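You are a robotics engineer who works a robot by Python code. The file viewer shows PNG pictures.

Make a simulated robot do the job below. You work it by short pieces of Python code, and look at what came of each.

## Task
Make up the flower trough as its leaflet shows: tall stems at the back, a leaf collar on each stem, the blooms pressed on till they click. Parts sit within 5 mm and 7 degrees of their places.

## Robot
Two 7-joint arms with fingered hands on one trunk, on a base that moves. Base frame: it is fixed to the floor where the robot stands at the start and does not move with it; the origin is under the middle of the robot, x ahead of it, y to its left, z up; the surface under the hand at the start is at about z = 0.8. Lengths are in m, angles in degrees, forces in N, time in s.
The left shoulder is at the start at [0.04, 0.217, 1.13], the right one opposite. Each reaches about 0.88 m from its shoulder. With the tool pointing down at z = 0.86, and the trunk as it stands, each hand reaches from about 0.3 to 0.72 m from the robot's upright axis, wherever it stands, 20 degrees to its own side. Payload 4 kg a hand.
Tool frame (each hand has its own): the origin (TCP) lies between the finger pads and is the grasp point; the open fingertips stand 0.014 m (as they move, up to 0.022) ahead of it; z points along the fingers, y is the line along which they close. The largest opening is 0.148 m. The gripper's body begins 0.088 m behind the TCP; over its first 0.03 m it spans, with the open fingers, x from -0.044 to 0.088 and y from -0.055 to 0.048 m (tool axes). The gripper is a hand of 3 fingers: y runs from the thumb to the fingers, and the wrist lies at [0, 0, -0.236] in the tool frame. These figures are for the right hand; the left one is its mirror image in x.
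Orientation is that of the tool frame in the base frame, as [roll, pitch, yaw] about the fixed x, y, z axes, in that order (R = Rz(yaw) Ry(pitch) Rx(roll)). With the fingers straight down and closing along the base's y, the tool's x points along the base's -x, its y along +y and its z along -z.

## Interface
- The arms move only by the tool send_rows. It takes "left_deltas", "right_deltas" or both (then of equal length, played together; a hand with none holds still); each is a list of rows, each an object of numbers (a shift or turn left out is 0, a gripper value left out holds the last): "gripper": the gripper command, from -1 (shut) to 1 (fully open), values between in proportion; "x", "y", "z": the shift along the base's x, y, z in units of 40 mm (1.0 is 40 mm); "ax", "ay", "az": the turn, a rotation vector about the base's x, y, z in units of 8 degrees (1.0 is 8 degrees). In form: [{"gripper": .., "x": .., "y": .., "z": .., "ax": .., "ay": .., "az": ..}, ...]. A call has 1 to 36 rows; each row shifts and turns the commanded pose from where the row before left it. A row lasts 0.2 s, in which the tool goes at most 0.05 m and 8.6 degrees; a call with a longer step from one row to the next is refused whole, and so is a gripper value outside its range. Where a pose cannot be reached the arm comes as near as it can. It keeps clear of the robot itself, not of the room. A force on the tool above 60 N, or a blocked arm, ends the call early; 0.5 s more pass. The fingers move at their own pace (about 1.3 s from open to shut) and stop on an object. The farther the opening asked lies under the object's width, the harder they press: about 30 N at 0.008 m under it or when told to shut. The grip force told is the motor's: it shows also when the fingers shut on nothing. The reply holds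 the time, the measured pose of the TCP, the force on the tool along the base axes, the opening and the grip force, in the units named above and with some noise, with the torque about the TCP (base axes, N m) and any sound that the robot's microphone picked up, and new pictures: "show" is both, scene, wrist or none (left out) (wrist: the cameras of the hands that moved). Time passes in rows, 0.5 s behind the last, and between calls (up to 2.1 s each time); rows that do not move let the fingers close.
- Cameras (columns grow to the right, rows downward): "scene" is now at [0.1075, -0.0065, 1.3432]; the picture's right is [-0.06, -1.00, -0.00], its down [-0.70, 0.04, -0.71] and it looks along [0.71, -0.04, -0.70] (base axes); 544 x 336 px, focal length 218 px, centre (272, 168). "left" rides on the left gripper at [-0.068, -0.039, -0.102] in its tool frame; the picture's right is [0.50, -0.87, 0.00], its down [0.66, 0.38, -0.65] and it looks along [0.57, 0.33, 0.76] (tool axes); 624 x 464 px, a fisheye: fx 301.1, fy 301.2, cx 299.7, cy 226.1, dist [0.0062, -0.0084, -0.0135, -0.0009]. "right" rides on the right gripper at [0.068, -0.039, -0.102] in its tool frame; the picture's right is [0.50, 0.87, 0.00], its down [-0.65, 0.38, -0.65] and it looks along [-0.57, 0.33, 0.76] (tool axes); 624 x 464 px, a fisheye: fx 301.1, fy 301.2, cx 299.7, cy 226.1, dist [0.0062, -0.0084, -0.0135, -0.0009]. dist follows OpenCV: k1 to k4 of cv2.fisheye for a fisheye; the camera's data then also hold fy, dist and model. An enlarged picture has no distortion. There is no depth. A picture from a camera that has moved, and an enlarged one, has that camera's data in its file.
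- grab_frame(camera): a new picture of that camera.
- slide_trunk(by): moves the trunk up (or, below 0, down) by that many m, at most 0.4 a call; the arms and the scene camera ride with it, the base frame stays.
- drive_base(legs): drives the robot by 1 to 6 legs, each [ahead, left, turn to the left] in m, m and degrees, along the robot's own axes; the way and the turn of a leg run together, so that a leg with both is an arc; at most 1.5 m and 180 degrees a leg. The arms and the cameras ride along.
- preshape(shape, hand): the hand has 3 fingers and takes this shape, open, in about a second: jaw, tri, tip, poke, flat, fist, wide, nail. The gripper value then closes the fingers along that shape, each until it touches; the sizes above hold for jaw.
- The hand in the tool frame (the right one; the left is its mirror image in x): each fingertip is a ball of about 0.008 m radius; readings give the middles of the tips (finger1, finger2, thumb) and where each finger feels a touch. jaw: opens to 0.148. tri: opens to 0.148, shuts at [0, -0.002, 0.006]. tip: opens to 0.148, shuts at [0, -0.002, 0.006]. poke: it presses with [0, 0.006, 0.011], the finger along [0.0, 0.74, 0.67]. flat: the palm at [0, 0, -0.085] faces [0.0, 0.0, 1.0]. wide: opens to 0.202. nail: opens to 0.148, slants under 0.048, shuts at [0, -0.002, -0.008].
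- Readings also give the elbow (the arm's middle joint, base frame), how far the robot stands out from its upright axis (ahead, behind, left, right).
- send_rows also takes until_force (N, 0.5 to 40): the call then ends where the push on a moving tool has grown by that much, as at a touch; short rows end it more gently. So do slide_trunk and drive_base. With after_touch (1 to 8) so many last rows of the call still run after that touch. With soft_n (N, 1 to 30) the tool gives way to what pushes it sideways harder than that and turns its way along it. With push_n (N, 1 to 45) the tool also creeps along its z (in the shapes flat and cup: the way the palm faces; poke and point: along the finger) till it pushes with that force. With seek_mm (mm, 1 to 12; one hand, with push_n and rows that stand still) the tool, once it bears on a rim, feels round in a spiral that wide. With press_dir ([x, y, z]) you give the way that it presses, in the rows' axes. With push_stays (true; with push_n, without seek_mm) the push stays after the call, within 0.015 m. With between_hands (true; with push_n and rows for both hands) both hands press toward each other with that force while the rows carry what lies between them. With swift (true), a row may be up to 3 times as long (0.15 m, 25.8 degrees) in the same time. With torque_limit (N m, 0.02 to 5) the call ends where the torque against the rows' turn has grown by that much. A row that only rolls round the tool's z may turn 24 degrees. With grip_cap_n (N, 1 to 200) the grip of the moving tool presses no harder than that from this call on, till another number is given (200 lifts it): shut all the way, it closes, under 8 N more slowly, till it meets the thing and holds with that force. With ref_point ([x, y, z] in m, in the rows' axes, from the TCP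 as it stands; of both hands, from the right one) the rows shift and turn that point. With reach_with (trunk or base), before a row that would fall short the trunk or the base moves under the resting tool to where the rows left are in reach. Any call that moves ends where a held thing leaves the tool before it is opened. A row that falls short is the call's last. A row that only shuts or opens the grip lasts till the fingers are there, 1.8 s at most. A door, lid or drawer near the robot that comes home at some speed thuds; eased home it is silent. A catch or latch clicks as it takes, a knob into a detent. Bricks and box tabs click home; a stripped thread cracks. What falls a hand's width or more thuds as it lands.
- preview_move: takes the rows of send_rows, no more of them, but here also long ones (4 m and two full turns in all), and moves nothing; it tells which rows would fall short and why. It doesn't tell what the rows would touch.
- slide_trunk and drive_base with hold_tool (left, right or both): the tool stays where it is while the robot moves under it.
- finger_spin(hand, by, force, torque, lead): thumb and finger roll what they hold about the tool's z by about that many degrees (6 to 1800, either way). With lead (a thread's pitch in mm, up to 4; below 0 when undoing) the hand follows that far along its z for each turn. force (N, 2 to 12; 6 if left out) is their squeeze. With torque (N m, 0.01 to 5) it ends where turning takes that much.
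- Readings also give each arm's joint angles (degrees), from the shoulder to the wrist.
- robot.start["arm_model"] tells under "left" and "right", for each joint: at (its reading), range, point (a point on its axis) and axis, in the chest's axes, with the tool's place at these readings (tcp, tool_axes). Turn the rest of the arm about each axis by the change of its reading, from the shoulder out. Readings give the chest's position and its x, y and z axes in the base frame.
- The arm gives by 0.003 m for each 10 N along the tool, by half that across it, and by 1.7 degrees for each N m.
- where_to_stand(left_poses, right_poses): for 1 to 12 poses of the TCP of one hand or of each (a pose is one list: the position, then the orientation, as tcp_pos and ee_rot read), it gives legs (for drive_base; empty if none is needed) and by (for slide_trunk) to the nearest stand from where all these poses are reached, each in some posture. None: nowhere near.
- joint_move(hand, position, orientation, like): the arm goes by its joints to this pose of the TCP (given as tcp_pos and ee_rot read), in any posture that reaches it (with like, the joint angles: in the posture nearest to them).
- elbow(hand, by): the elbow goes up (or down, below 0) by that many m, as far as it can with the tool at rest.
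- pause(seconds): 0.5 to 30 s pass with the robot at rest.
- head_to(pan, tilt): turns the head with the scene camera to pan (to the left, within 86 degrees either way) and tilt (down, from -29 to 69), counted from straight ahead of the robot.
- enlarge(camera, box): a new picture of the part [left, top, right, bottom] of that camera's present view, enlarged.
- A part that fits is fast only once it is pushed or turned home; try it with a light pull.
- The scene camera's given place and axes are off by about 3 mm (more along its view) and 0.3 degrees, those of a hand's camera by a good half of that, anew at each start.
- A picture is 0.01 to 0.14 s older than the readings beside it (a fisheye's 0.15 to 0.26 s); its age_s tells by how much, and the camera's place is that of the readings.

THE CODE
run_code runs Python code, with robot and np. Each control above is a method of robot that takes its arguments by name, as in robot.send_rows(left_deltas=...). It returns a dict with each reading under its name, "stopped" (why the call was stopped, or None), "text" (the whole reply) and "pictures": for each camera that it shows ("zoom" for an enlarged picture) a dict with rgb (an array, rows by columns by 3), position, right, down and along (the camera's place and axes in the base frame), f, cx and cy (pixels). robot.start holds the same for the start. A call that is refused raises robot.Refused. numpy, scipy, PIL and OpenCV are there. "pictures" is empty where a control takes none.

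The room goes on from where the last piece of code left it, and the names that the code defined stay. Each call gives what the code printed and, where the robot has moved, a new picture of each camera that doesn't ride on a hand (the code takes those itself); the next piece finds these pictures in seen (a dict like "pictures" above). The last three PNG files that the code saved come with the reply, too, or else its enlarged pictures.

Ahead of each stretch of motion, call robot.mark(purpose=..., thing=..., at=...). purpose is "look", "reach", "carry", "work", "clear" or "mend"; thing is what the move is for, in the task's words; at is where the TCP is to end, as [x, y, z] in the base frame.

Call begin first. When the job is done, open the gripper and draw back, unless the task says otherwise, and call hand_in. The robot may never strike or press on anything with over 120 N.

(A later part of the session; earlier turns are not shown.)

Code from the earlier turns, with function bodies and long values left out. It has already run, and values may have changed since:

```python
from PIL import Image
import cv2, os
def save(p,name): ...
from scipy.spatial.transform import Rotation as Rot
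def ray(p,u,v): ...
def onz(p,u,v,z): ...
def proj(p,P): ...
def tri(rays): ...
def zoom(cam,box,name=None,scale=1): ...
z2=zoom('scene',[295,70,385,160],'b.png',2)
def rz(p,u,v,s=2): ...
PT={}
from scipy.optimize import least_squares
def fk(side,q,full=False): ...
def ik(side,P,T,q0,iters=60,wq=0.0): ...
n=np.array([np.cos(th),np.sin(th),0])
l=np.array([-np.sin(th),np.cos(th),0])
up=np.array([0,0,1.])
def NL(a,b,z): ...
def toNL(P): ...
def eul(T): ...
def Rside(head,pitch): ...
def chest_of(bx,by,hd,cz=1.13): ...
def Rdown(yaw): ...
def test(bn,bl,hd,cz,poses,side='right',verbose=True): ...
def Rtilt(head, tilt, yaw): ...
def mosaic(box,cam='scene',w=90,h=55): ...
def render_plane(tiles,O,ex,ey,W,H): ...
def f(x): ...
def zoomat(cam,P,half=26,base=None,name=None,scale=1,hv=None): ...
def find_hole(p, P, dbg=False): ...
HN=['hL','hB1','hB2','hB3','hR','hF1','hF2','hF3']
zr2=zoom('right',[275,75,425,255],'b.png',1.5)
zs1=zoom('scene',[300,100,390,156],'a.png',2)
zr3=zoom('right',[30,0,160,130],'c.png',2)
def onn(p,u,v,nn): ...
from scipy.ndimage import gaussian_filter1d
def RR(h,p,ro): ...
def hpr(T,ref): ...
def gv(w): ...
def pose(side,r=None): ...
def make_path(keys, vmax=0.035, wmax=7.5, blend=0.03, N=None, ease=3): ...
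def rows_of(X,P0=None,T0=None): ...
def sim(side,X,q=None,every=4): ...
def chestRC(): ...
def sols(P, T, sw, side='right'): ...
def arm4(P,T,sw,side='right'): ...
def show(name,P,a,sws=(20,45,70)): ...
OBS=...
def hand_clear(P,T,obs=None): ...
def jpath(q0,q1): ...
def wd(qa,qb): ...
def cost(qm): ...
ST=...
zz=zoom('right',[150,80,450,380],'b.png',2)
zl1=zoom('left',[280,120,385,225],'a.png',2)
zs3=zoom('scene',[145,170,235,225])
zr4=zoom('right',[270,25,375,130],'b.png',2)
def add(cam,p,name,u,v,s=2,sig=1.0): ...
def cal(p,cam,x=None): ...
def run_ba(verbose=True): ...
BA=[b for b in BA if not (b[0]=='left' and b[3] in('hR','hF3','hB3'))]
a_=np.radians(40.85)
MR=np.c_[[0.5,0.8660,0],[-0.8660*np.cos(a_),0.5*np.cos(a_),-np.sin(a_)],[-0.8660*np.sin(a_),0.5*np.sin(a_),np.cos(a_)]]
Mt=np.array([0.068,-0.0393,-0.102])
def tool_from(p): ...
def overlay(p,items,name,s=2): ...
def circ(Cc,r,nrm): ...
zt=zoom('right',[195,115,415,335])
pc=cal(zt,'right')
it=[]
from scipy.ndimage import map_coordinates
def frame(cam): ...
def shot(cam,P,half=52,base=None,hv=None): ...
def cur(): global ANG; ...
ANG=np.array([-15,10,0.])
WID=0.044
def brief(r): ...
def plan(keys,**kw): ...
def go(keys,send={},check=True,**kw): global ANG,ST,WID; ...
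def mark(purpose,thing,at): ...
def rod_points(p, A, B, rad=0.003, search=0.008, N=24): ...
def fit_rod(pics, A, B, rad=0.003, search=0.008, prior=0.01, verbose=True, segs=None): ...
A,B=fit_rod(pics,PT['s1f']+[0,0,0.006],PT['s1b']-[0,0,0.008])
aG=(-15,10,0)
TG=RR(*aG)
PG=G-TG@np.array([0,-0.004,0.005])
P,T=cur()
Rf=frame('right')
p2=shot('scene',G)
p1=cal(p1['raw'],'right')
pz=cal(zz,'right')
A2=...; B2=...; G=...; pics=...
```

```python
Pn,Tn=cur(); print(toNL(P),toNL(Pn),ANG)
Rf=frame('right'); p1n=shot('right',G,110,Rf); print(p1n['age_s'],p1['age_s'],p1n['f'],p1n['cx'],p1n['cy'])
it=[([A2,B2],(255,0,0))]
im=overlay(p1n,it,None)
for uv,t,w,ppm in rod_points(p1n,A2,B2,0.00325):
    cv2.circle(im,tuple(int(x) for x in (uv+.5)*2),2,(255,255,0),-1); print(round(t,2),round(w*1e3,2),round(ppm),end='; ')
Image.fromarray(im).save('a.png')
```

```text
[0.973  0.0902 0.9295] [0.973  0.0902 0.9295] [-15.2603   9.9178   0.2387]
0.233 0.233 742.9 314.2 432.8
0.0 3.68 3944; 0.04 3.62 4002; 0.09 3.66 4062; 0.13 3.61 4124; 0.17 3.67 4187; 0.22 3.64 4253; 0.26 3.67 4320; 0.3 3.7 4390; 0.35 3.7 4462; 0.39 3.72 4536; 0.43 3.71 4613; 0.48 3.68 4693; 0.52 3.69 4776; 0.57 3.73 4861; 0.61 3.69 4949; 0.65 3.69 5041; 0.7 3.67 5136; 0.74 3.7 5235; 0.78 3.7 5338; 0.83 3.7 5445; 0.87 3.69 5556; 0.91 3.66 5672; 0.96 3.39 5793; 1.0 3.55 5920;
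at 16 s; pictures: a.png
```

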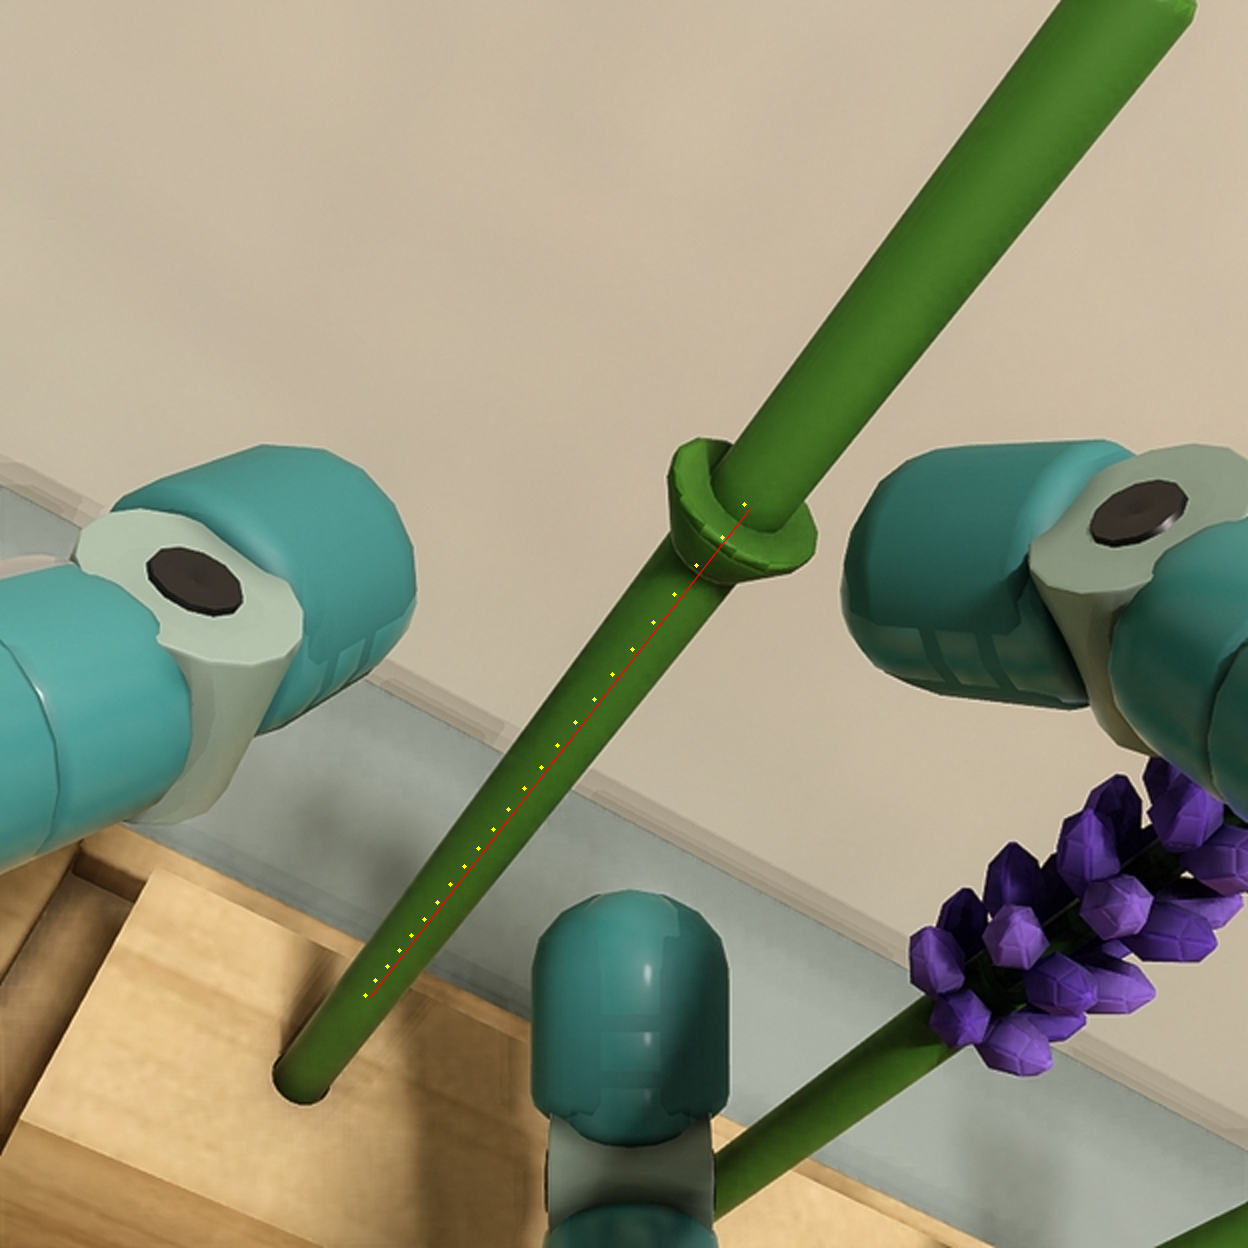

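```python
ST=robot.pause(seconds=0.5); brief(ST)
P,T=cur(); print(toNL(P),ANG)
Rf=frame('right'); p1n=shot('right',G,110,Rf)
for nn_ in (0.975,0.980,0.985):
    o,d=ray(p1n,*rod_points(p1n,A2,B2,0.0035)[12][0]); Q=o+d*(nn_-o@n)/(d@n)
    a=np.r_[Q[:2],0.86]; b=np.r_[Q[:2],0.94]
    for nm,p in (('p1',p1n),('zz',pz),('zs1',cal(zs1,'scene')),('zr3',cal(zr3,'right'))):
        rp=rod_points(p,a,b,0.0034)
        if rp:
            o,d=ray(p,*rp[len(rp)//2][0]); c=np.cross(d,up); 
            print(nn_,toNL(Q),nm,len(rp),'rad',round(1e3*np.median([x[2] for x in rp]),2),'miss mm',round(1e3*(a-o)@c/np.linalg.norm(c),2))
    rp=rod_points(cal(zr4,'right'),np.r_[Q[:2],0.962],np.r_[Q[:2],0.995],0.0032); print('  zr4 top',len(rp),np.median([x[2] for x in rp]) if rp else None)
overlay(p1n,[([A2,B2],(255,0,0))],'a.png');
```

```text
t 16.9 stop None F [-0.1, 0.8, 0.4] M [0.01, -0.04, -0.03] w 0.0445 grip 0.0 q [  7  25  19  94   4 -37 127] el [ 0.48 -0.02  0.91]
    right_mean force: [0.12, -0.34, 0.36]
    right_fingertips: [[0.0267, 0.0148, 0.0052], [-0.0247, 0.0152, 0.0047], [0.0001, -0.0302, 0.0063]]
[0.9728 0.09   0.9293] [-15.2676   9.9533   0.238 ]
0.975 [0.975  0.0961 0.9196] p1 19 rad 3.28 miss mm 0.02
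0.975 [0.975  0.0961 0.9196] zz 15 rad 3.23 miss mm -1.38
0.975 [0.975  0.0961 0.9196] zs1 13 rad 3.24 miss mm -0.85
0.975 [0.975  0.0961 0.9196] zr3 11 rad 3.19 miss mm -2.15
  zr4 top 24 0.003308561556090164
0.98 [0.98   0.0948 0.9146] p1 22 rad 3.45 miss mm 0.03
0.98 [0.98   0.0948 0.9146] zz 16 rad 3.33 miss mm -0.51
0.98 [0.98   0.0948 0.9146] zs1 14 rad 3.25 miss mm -0.65
0.98 [0.98   0.0948 0.9146] zr3 13 rad 3.24 miss mm -1.63
  zr4 top 24 0.003406982735307455
0.985 [0.985  0.0936 0.9097] p1 24 rad 3.63 miss mm 0.01
0.985 [0.985  0.0936 0.9097] zz 18 rad 3.41 miss mm 0.32
0.985 [0.985  0.0936 0.9097] zs1 17 rad 3.3 miss mm -0.47
0.985 [0.985  0.0936 0.9097] zr3 16 rad 3.28 miss mm -1.22
  zr4 top 24 0.0035085401199522435
at 17 s; pictures: scene, a.png
```

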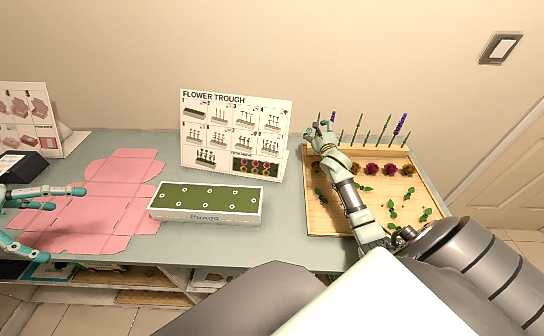

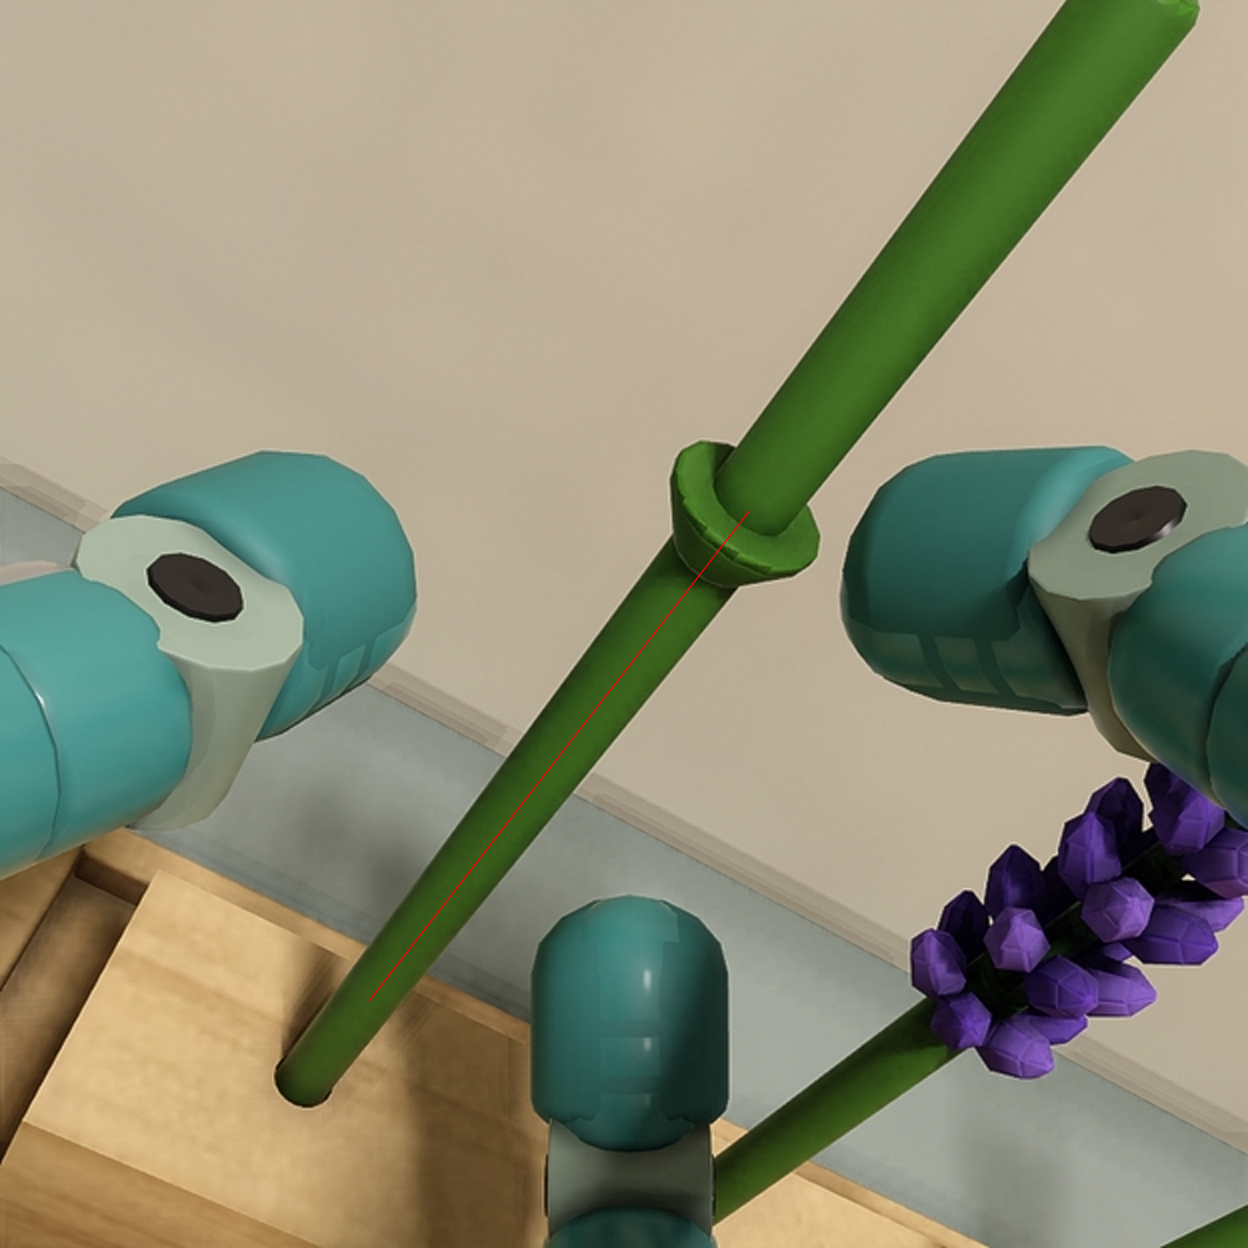

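```python
BA=[b for b in BA if b[1] is not p1['raw']]
mark('reach','tall stem',P)
ST=robot.send_rows(right_deltas=[dict(gripper=-1),dict(),dict()],grip_cap_n=20); brief(ST); WID=0
P,T=cur(); print(toNL(P),ANG)
Rf=frame('right'); p1=shot('right',P,110,Rf); overlay(p1,[],'a.png');
```

```text
t 19.3 stop None F [-0.1, -1.1, 0.6] M [0.02, 0.0, 0.02] w 0.0052 grip 20.7 q [  7  25  19  94   4 -37 127] el [ 0.48 -0.02  0.91]
    right_mean force: [0.11, -0.07, -0.13]
    right_fingertips: [[0.0064, 0.0031, 0.0065], [-0.0066, 0.0043, 0.0048], [-0.0002, -0.0136, 0.0059]]
    right_touch: [[0.0043, 0.001, 0.0075], -, [-0.0002, -0.008, 0.0086]]
[0.9727 0.0901 0.9296] [-15.2671   9.9285   0.2543]
at 19 s; pictures: scene, a.png
```

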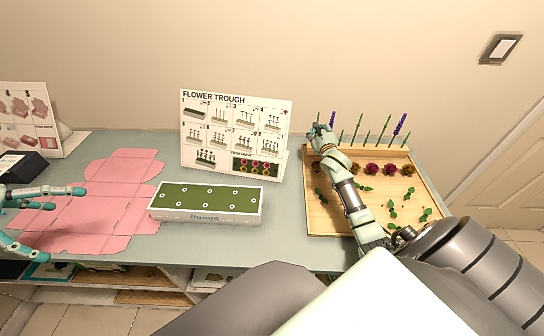

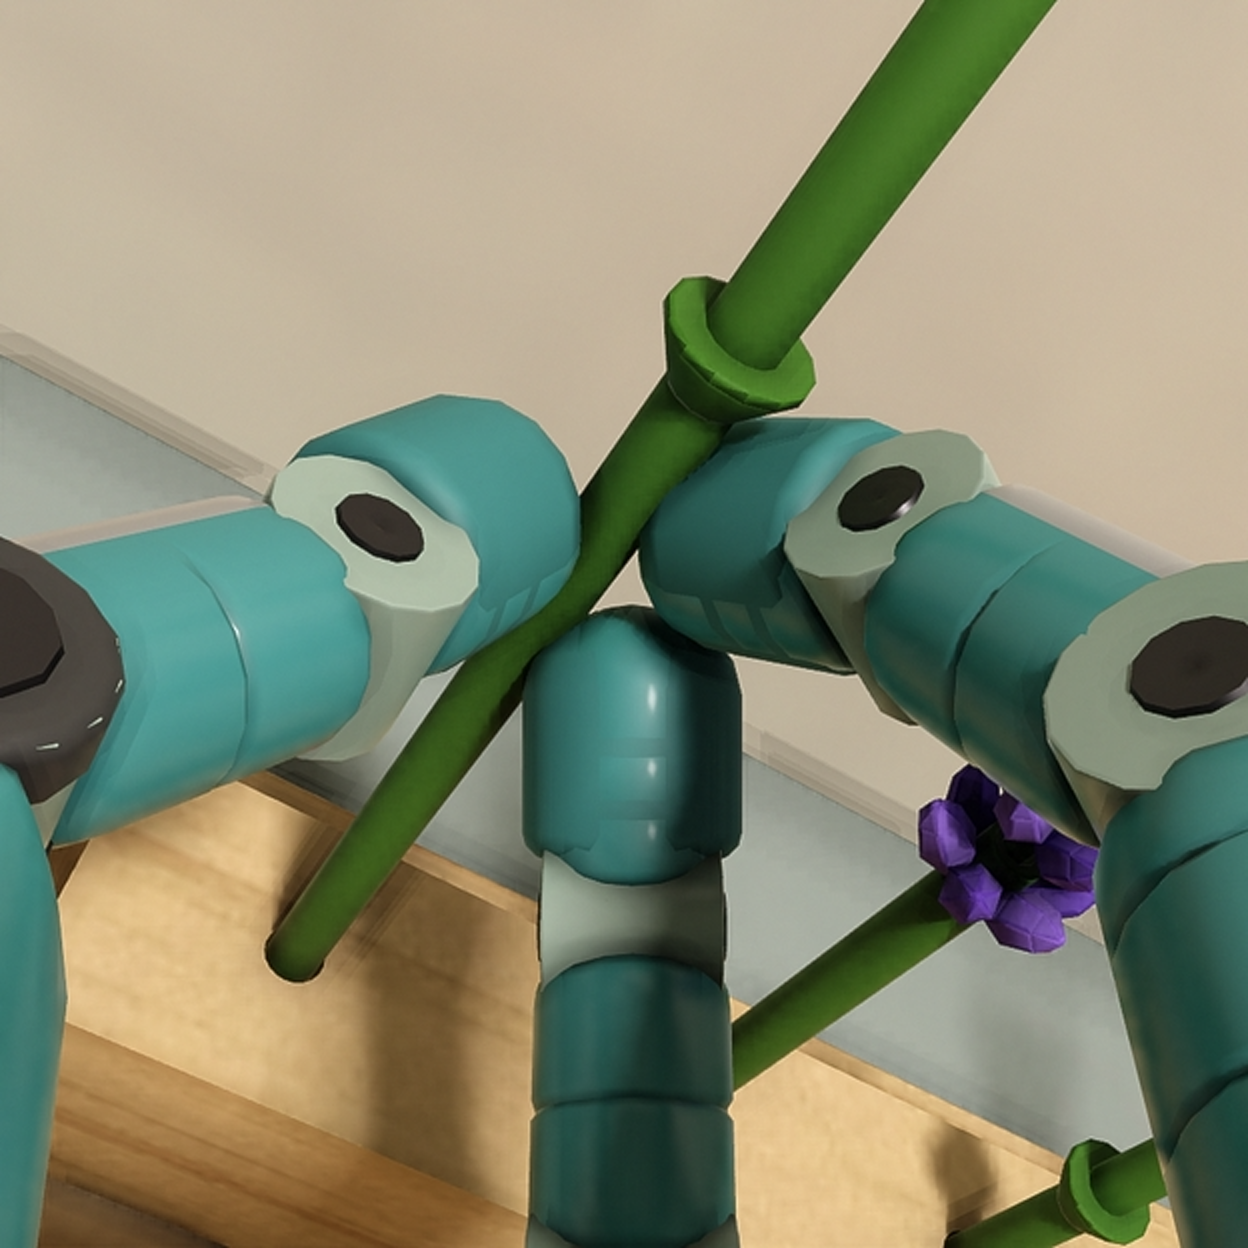

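```python
PG1=P.copy()
mark('carry','tall stem',P+[0,0,0.065])
go([(P+[0,0,0.065],)],vmax=0.012,send=dict(until_force=10))
ST=robot.pause(seconds=0.5); brief(ST)
P,T=cur()
Rf=frame('right'); p1=shot('right',P+[0,0,-0.04],110,Rf); overlay(p1,[],'a.png')
p2=shot('left',P+[0,0,-0.02]); overlay(p2,[],'b.png')
p3=shot('scene',P+[0,0,-0.02]); overlay(p3,[],'c.png');
```

```text
rows 8 at [0.9748 0.0898 0.9943] err mm [ 2.  -0.3 -0.3] ang [-15.3  10.    0.3]
t 22.5 stop None F [0.1, -0.2, -0.3] M [0.0, 0.04, 0.0] w 0.0038 grip 20.1 q [  9  30  18 102  12 -50 130] el [ 0.51 -0.03  0.93]
    right_fingertips: [[0.0044, 0.0026, 0.0042], [-0.005, 0.0039, 0.0051], [-0.0004, -0.0072, 0.0025]]
    right_touch: [-, -, [0.0001, -0.0068, 0.0115]]
t 23.0 stop None F [0.7, -0.2, 0.2] M [0.0, 0.01, 0.02] w 0.0038 grip 19.9 q [  9  30  18 102  12 -50 130] el [ 0.5  -0.03  0.93]
    right_mean force: [0.01, 0.17, -0.03]
    right_fingertips: [[0.0044, 0.0026, 0.0042], [-0.005, 0.0039, 0.0051], [-0.0004, -0.0072, 0.0025]]
    right_touch: [-, -, [-0.0002, -0.0072, 0.011]]
at 23 s; pictures: scene, a.png, b.png, c.png
```

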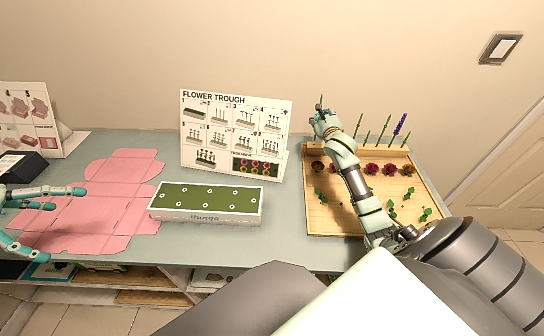

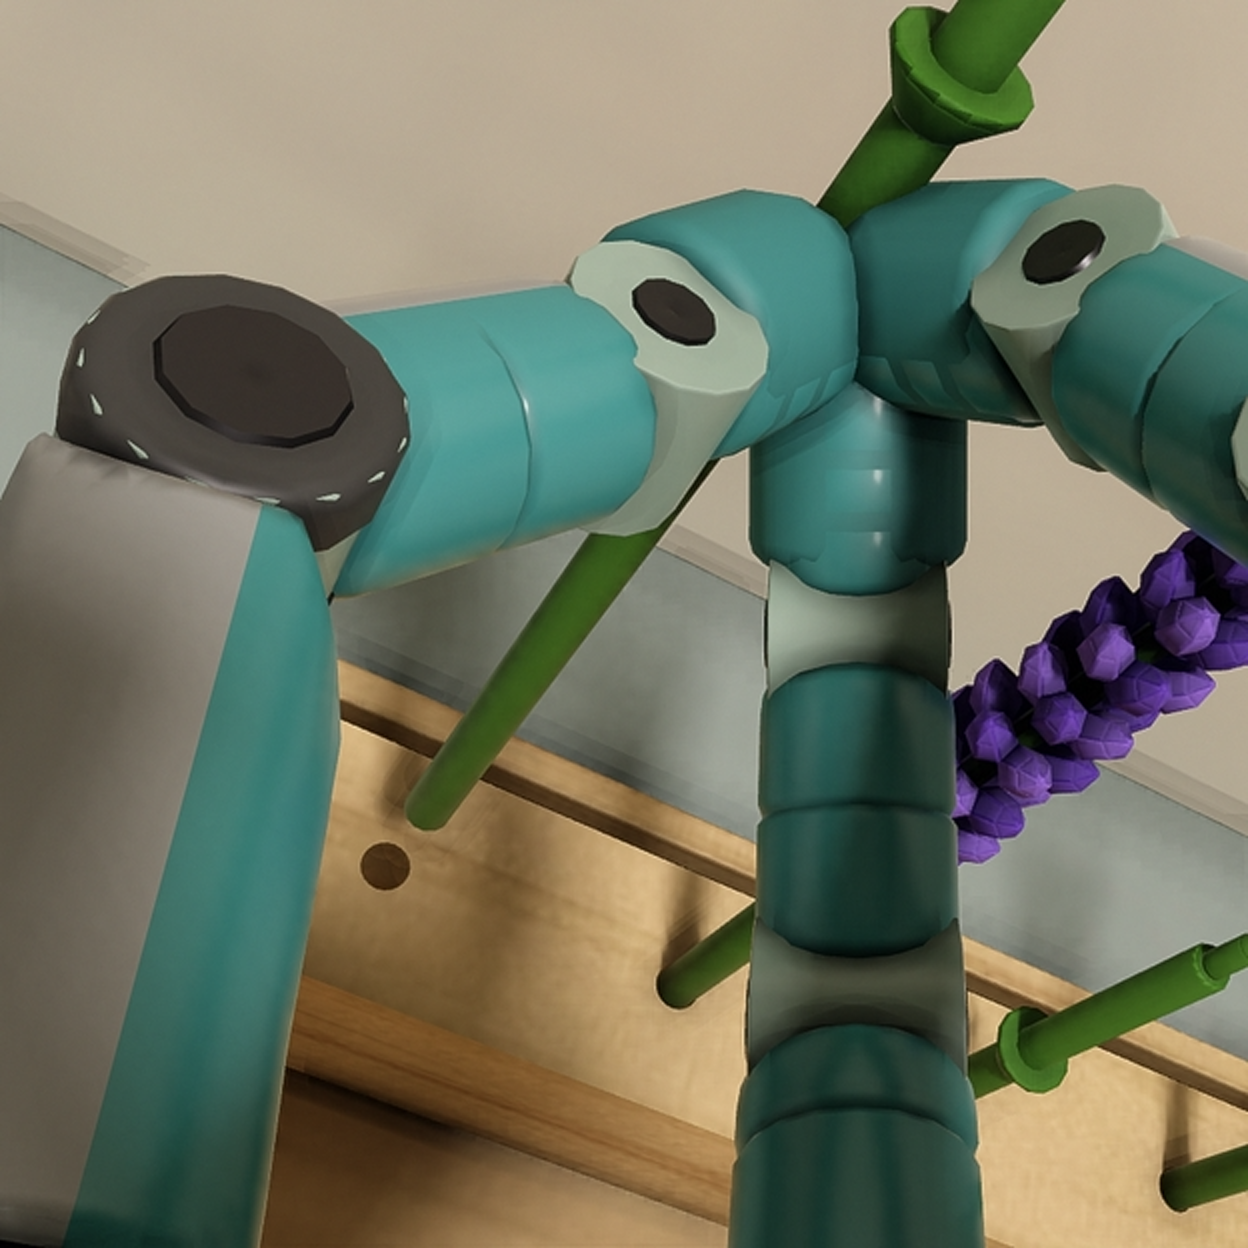

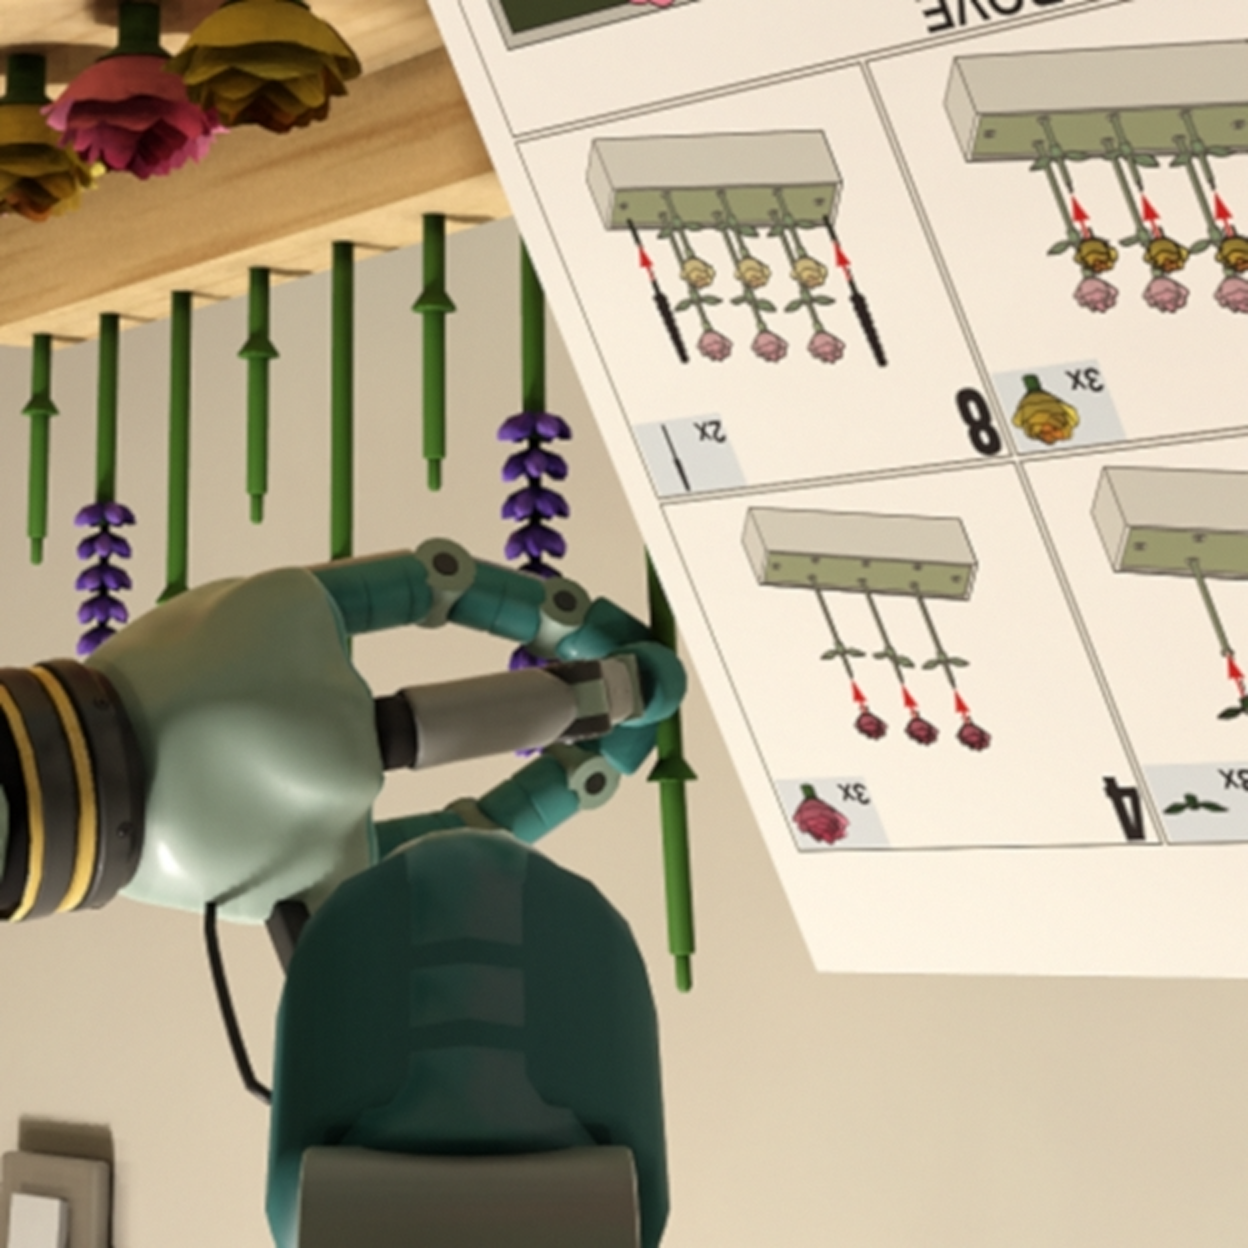

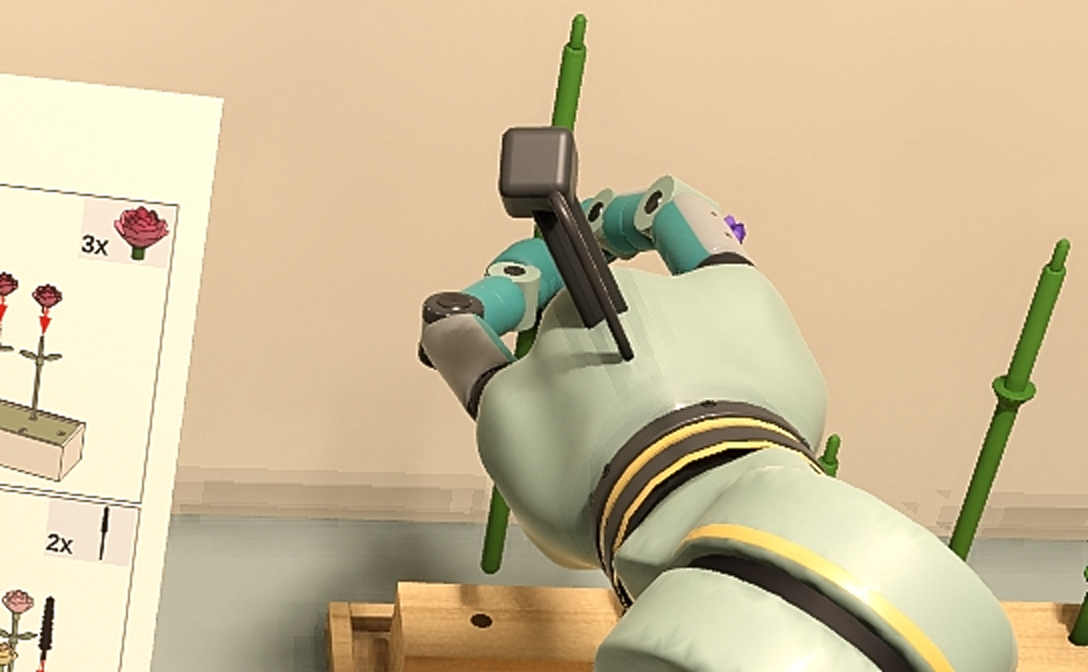

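```python
p1b=shot('right',P+[0,0,0.03],110,Rf)
def inT(Q): return T.T@(Q-P)
c0=P+T@np.array([0,-0.004,0.012])
A,B=fit_rod([p1,p1b,p2,p3],c0+[0,0,-0.10],c0+[0,0,0.07],rad=0.00325,search=0.008)
print(toNL(A),toNL(B),inT(A),inT(B)); u=(B-A)/np.linalg.norm(B-A); print('tilt',np.degrees(np.arccos(u[2])),toNL(u))
a,b=inT(A),inT(B); print('at x=0',a+(b-a)*(-a[0])/(b[0]-a[0]))
print(tri([rz(p1,427,812),rz(p3,490,568)]), tri([rz(p1b,*(proj(p1b,c0)*2)),rz(p3,490,568)])[1])
foot=tri([rz(p1,427,812),rz(p3,490,568)])[0]; print('foot',toNL(foot),inT(foot))
print('top',toNL(tri([rz(p2,684,990),rz(p3,580,17)])[0]))
print('hole',toNL(tri([rz(p1,385,866),rz(p3,481,620)])[0]))
overlay(p1b,[([A,B],(255,0,0))],'a.png');
```

```text
right 9 res mm 0.00 +- 0.06 rad 3.40
    right 14 res mm 0.02 +- 0.03 rad 3.43
    left 7 res mm 0.02 +- 0.17 rad 3.19
    scene 5 res mm -0.84 +- 0.13 rad 3.28
[0.9823 0.0955 0.8926] [0.9915 0.096  1.0626] [-0.0991 -0.004   0.0256] [ 0.0699 -0.0044  0.0052]
tilt 3.1257776352915876 [0.0544 0.0029 0.9985]
at x=0 [ 0.     -0.0042  0.0136]
(array([ 0.9465, -0.261 ,  0.8799]), [0.0006006933512125923, 0.0006006933512124197]) [0.033685811175252676, 0.033685811175252774]
foot [0.9772 0.0955 0.8799] [-0.1124 -0.0045  0.0228]
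top [0.9925 0.0952 1.0739]
hole [0.9779 0.0953 0.8563]
at 23 s; pictures: a.png
```

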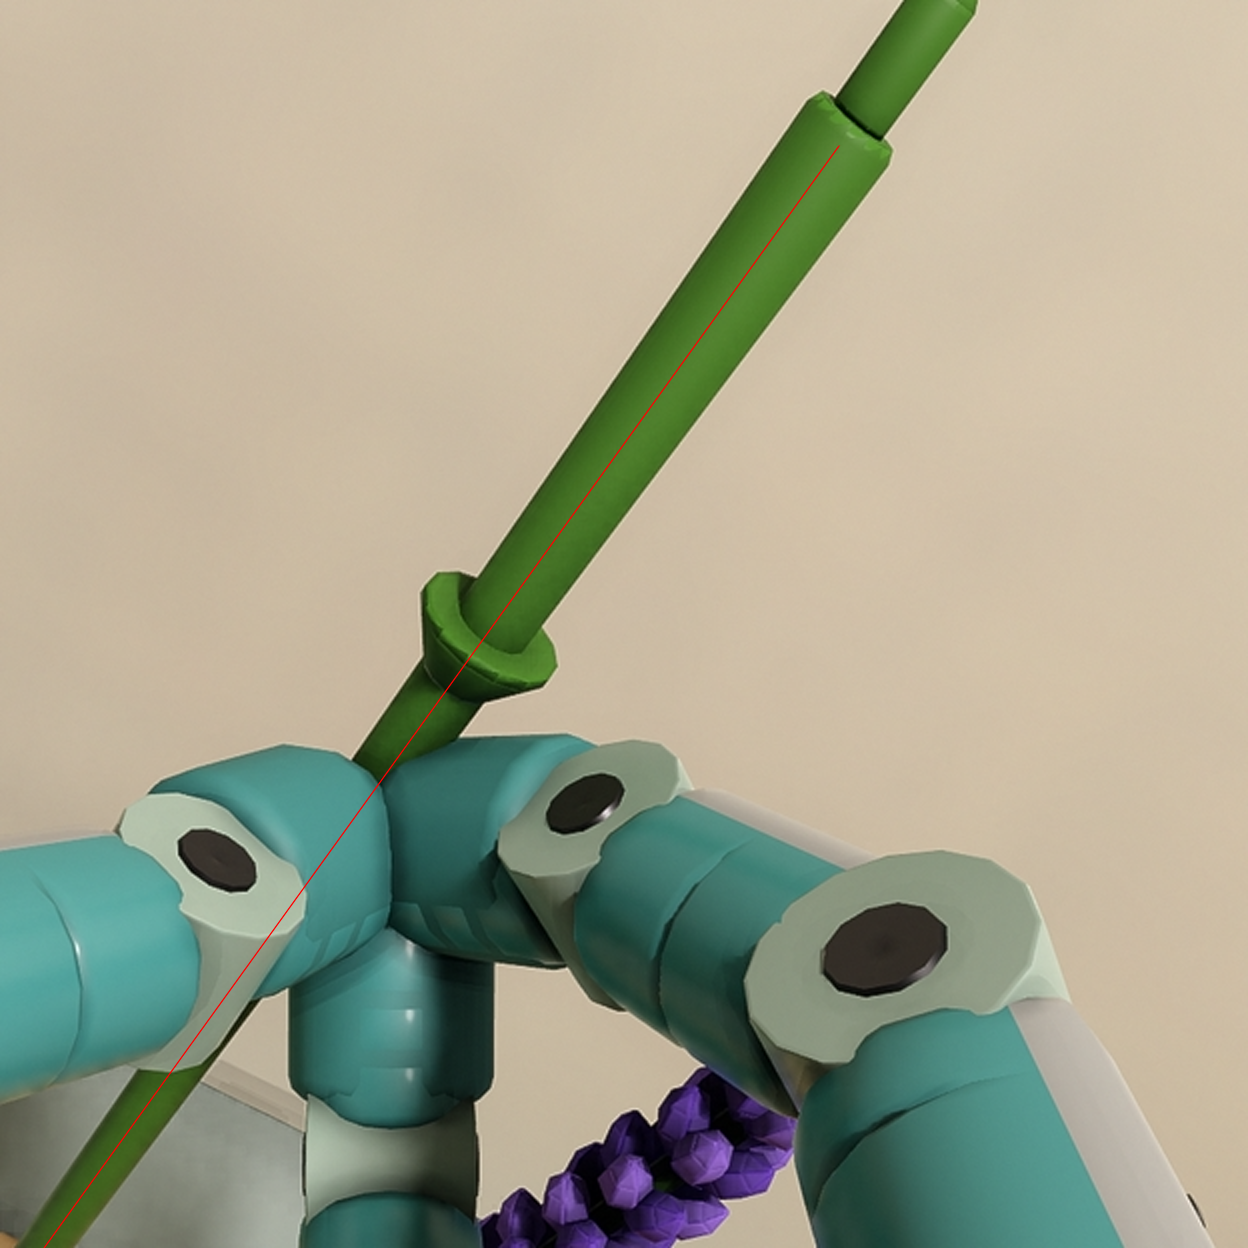

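```python
def px_line(p,A,B):
    rp=rod_points(p,A,B,0.0033,0.003); uv=np.array([x[0] for x in rp]); return uv
pa=robot.enlarge(camera='right',box=[150,230,260,340])['pictures']['zoom']; pb=robot.enlarge(camera='right',box=[270,70,380,180])['pictures']['zoom']
ST=robot.pause(seconds=1.0); brief(ST)
pa2=robot.enlarge(camera='right',box=[150,230,260,340])['pictures']['zoom']; pb2=robot.enlarge(camera='right',box=[270,70,380,180])['pictures']['zoom']
def gm(p):
    im=np.asarray(p['rgb']).astype(np.float32)+2; return ((im[...,1]>1.28*im[...,0])&(im[...,1]>1.6*im[...,2])).astype(np.float32)
for x,y in ((pa,pa2),(pb,pb2)):
    m1,m2=gm(x),gm(y); print(m1.sum(),m2.sum(),np.array(np.nonzero(m2)).mean(1)-np.array(np.nonzero(m1)).mean(1),x['f'])
Image.fromarray(np.hstack([np.vstack([pa['rgb'],pb['rgb']]),np.vstack([pa2['rgb'],pb2['rgb']])]).astype(np.uint8)).save('a.png')
```

```text
t 24.0 stop None F [1.0, -0.2, 1.1] M [0.0, -0.02, 0.04] w 0.0038 grip 19.9 q [  9  30  18 102  12 -50 130] el [ 0.5  -0.03  0.93]
    right_mean force: [0.12, -0.26, -0.33]
    right_fingertips: [[0.0044, 0.0026, 0.0042], [-0.005, 0.0039, 0.0051], [-0.0004, -0.0072, 0.0025]]
    right_touch: [-, -, [-0.0002, -0.0068, 0.0113]]
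12801.0 12818.0 [0.0276 0.0004] 1415.0
67314.0 67327.0 [ 0.0274 -0.0142] 1447.4
at 24 s; pictures: scene, a.png
```

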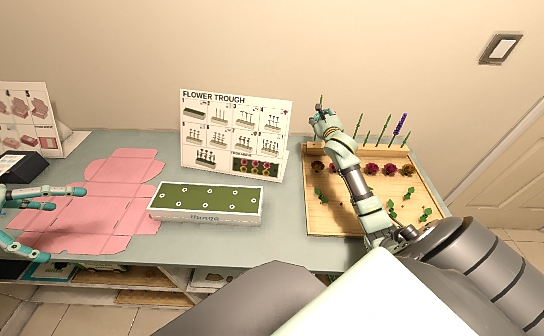

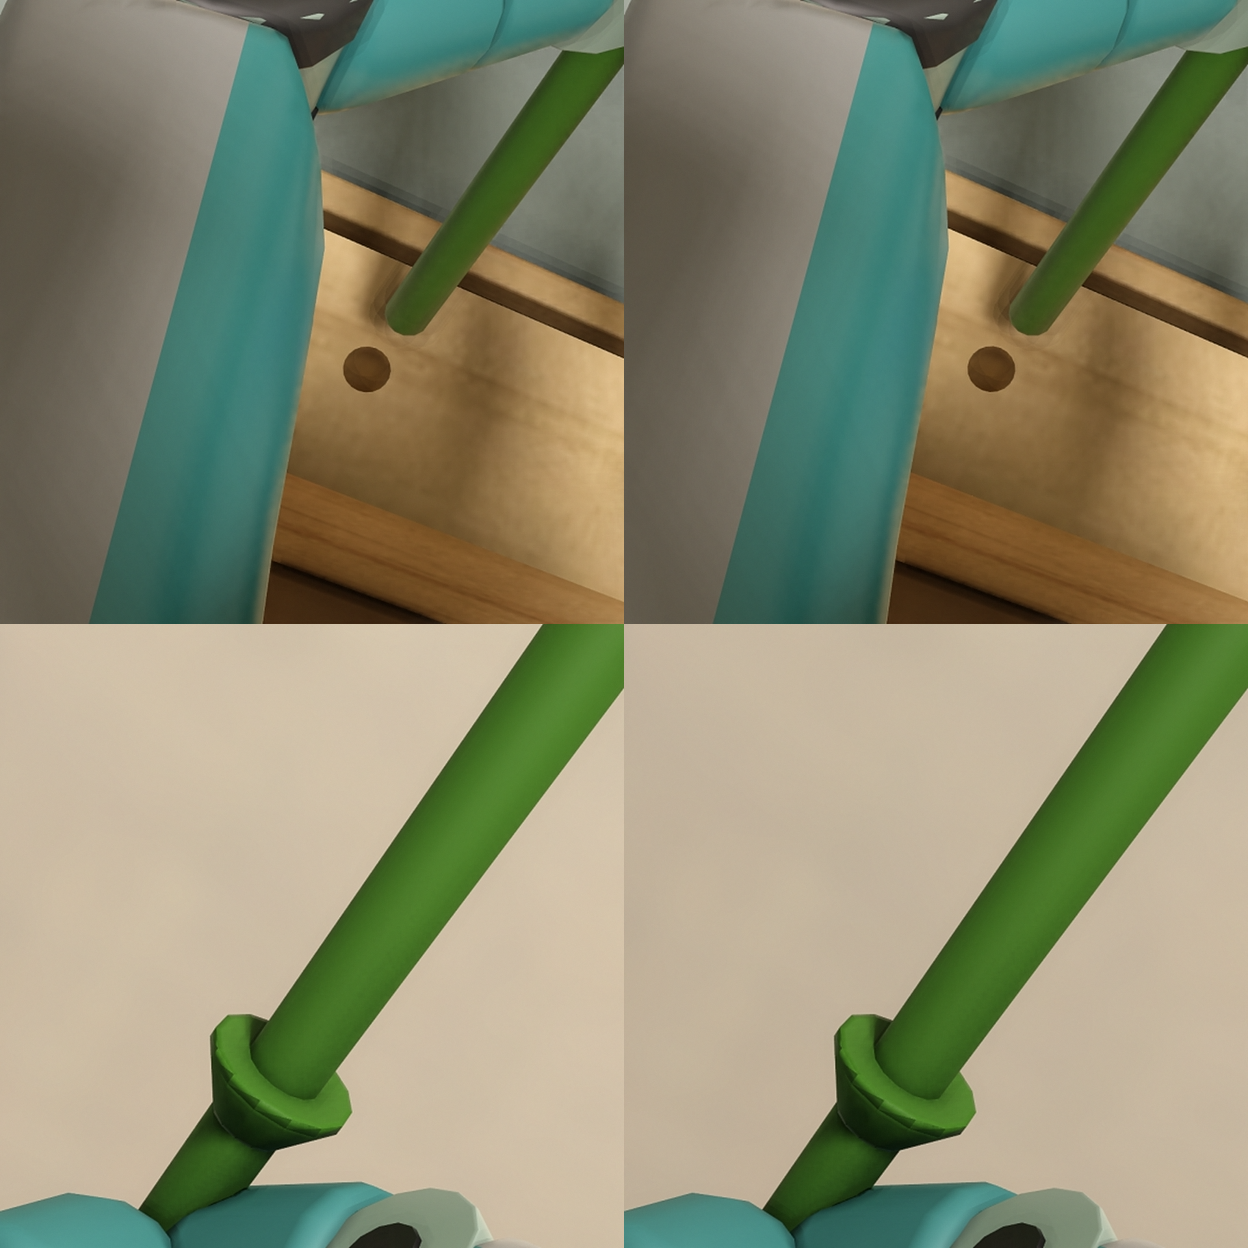

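```python
def plane_img(p,Cc,half,res=1e-4,ex=None,ey=None):
    ex=np.array([1.,0,0]) if ex is None else ex; ey=np.array([0,1.,0]) if ey is None else ey
    g=np.arange(-half,half+res/2,res); X,Y=np.meshgrid(g,g); Q=Cc+X[...,None]*ex+Y[...,None]*ey-p['position']
    zc=Q@p['along']; u=p['cx']+p['f']*(Q@p['right'])/zc; v=p['cy']+p['f']*(Q@p['down'])/zc
    return cv2.remap(np.asarray(p['rgb']).astype(np.float32),u.astype(np.float32),v.astype(np.float32),cv2.INTER_CUBIC),g
def ring(p,Pc,R=0.0075):
    # centre (on the plane z=Pc.z) of the white ring, also when partly hidden
    u,v=proj(p,Pc); H,W=p['rgb'].shape[:2]
    if not(5<u<W-5 and 5<v<H-5) or (Pc-p['position'])@p['along']<0: return None
    im,g=plane_img(p,Pc,0.018,1.5e-4); w=im.min(2); X,Y=np.meshgrid(g,g); rr=np.hypot(X,Y)
    k=((rr<R)&(rr>0.004)).astype(np.float32); k2=((rr>R)&(rr<R+0.003)).astype(np.float32); k=k/k.sum()-k2/k2.sum()
    sc=cv2.filter2D(w,-1,k); sc[rr>0.009]=-1; i,j=np.unravel_index(sc.argmax(),sc.shape)
    if sc[i,j]<15: return None
    c=np.array([g[j],g[i]]); s=np.arange(R-0.0022,R+0.0022,5e-5); pts=[]
    for a in np.linspace(0,2*np.pi,72,endpoint=False):
        d=np.array([np.cos(a),np.sin(a)]); xy=(c+s[:,None]*d-g[0])/1.5e-4
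        pr=np.array([map_coordinates(im[...,q],[xy[:,1],xy[:,0]],order=1) for q in range(3)]); b=pr[2]
        hi_,lo_=b[:12].mean(),b[-12:].mean()
        if hi_<1.8*lo_+10 or hi_<0.7*pr[1,:12].mean() or pr[1,-12:].mean()>1.3*pr[0,-12:].mean()+3: continue
        t=(hi_+lo_)/2; m=np.nonzero((b[:-1]>=t)&(b[1:]<t))[0]
        if len(m)==1: pts.append(c+d*(s[m[0]]+5e-5*(b[m[0]]-t)/(b[m[0]]-b[m[0]+1])))
    if len(pts)<26: return None
    pts=np.array(pts); r_=least_squares(lambda x:np.r_[(np.linalg.norm(pts-x[:2],axis=1)-x[2])/1e-4,(x[2]-R)/1e-4],[*c,R],x_scale=1e-4,loss='soft_l1')
    if np.median(np.abs(r_.fun))>2.5: return None
    return Pc+np.array([r_.x[0],r_.x[1],0]),len(pts),r_.x[2]
for p in (cal(zs3,'scene'),cal(zl1,'left'),cal(zr2,'right')):
    print([ (h,((x[0]-PT[h])[:2]*1e3).round(2),x[1],round(x[2]*1e3,2)) for h in HN[:3] for x in [ring(p,PT[h])] if x])
FOOT=np.array([-0.112,-0.0045,0.024]); 
aH=(35,6.3,0); PH=PT['hB1']+[0,0,0.014]-RR(*aH)@FOOT; print(toNL(PH))
keys=[(NL(0.90,0.085,1.02),(-8,9,0)),(NL(0.79,0.13,1.025),(18,8,0)),(NL(0.71,0.30,1.025),(38,7,0)),(PH+[0,0,0.02]-0.03*l,aH),(PH,aH)]
X,rows=plan(keys,vmax=0.03,wmax=6,blend=0.05); print(len(rows),min(hand_clear(x[:3],RR(*x[3:6]),OBS[:352]) for x in X)); sim('right',X)
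print(robot.preview_move(right_deltas=rows)['text'])
```

```text
[('hL', array([ 0.04, -0.1 ]), 72, np.float64(7.53)), ('hB1', array([-0.02, -0.1 ]), 72, np.float64(7.53)), ('hB2', array([ 0.02, -0.09]), 72, np.float64(7.54))]
[('hL', array([ 0.03, -0.13]), 72, np.float64(7.47)), ('hB1', array([ 0.05, -0.13]), 72, np.float64(7.47)), ('hB2', array([ 0.07, -0.15]), 72, np.float64(7.46))]
[('hL', array([0.5, 0.3]), 72, np.float64(7.52)), ('hB1', array([0.3 , 0.14]), 72, np.float64(7.53)), ('hB2', array([0.14, 0.07]), 72, np.float64(7.51))]
[0.7046 0.5395 0.998 ]
23 0.052425242136224945
0 [0.975 0.09  0.994] [ 10.  30.  18. 101.  12. -50. 129.] 0.0001 el [ 0.51 -0.03  0.93] wr [0.74 0.07 1.04]
4 [0.889 0.092 1.019] [ -7.  35.  23. 119.  25. -51. 130.] 0.0 el [ 0.45 -0.11  0.94] wr [0.67 0.03 1.06]
8 [0.788 0.143 1.025] [-28.  46.  25. 129.  36. -30. 122.] 0.0 el [ 0.41 -0.2   1.  ] wr [ 0.61 -0.01  1.06]
12 [0.734 0.249 1.025] [-17.  47.   8. 134.  36. -32. 120.] 0.0 el [ 0.45 -0.17  0.98] wr [0.59 0.06 1.05]
16 [0.708 0.364 1.023] [  3.  35. -11. 132.  32. -46. 121.] 0.0 el [ 0.49 -0.07  0.93] wr [0.58 0.17 1.05]
20 [0.705 0.484 1.018] [ 16.  16. -21. 121.  22. -53. 119.] 0.0 el [0.48 0.07 0.9 ] wr [0.58 0.29 1.04]
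23 [0.705 0.539 0.998] [ 19.   9. -24. 111.  14. -48. 117.] 0.0 el [0.47 0.12 0.89] wr [0.57 0.35 1.02]
every row is in reach
right fingertips at the last pose, as now bent (base frame): [[0.857, 0.253, 1.001], [0.857, 0.252, 0.991], [0.85, 0.26, 0.996]]
at 24 s; pictures: scene
```

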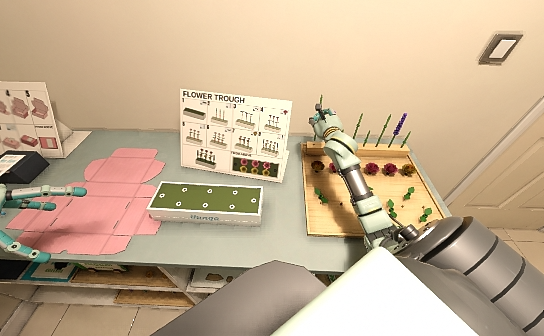

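```python
def settle():
    global ST
    ST=robot.pause(seconds=0.5)
mark('carry','tall stem',PH)
go(keys,vmax=0.03,wmax=6,blend=0.05); settle(); brief(ST)
P,T=cur(); F=P+T@FOOT
pr=shot('right',F); pl=shot('left',F+[0,0,0.04]); ps=shot('scene',F+[0,0,0.03])
for p,nm in ((pr,'a.png'),(pl,'b.png'),(ps,'c.png')):
    print(p['cam'],[(h,((x[0]-PT[h])[:2]*1e3).round(2),x[1]) for h in HN for x in [ring(p,PT[h])] if x])
    overlay(p,[([F],(255,0,0))],nm)
```

```text
rows 23 at [0.7031 0.5392 0.9976] err mm [-1.5 -0.3 -0.4] ang [35.3  6.1 -0. ]
t 29.8 stop None F [-0.3, -0.2, -0.5] M [0.0, -0.01, 0.01] w 0.0038 grip 19.8 q [ 18   9 -23 112  14 -48 116] el [0.47 0.12 0.89]
    right_fingertips: [[0.0044, 0.0026, 0.0042], [-0.005, 0.0039, 0.0051], [-0.0004, -0.0072, 0.0025]]
    right_touch: [-, -, [-0.0002, -0.0068, 0.0111]]
t 30.3 stop None F [0.1, 0.2, 0.0] M [0.01, -0.02, 0.03] w 0.0038 grip 20.1 q [ 18   9 -23 112  14 -48 116] el [0.47 0.12 0.89]
    right_mean force: [0.17, -0.02, -0.28]
    right_fingertips: [[0.0044, 0.0026, 0.0042], [-0.005, 0.0039, 0.0051], [-0.0004, -0.0072, 0.0025]]
    right_touch: [-, -, [0.0001, -0.0074, 0.0112]]
right [('hB1', array([-3.84,  0.55]), 58)]
left [('hB1', array([-0.76,  1.89]), 72), ('hB2', array([-0.62,  2.77]), 72), ('hF1', array([-0.55,  1.82]), 72)]
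scene [('hL', array([ 0.15, -0.1 ]), 72), ('hB1', array([ 0.13, -0.15]), 48), ('hB2', array([-3.48, -7.63]), 28), ('hF1', array([ 0.21, -0.01]), 72), ('hF2', array([ 0.11, -0.09]), 72)]
at 30 s; pictures: scene, a.png, b.png, c.png
```

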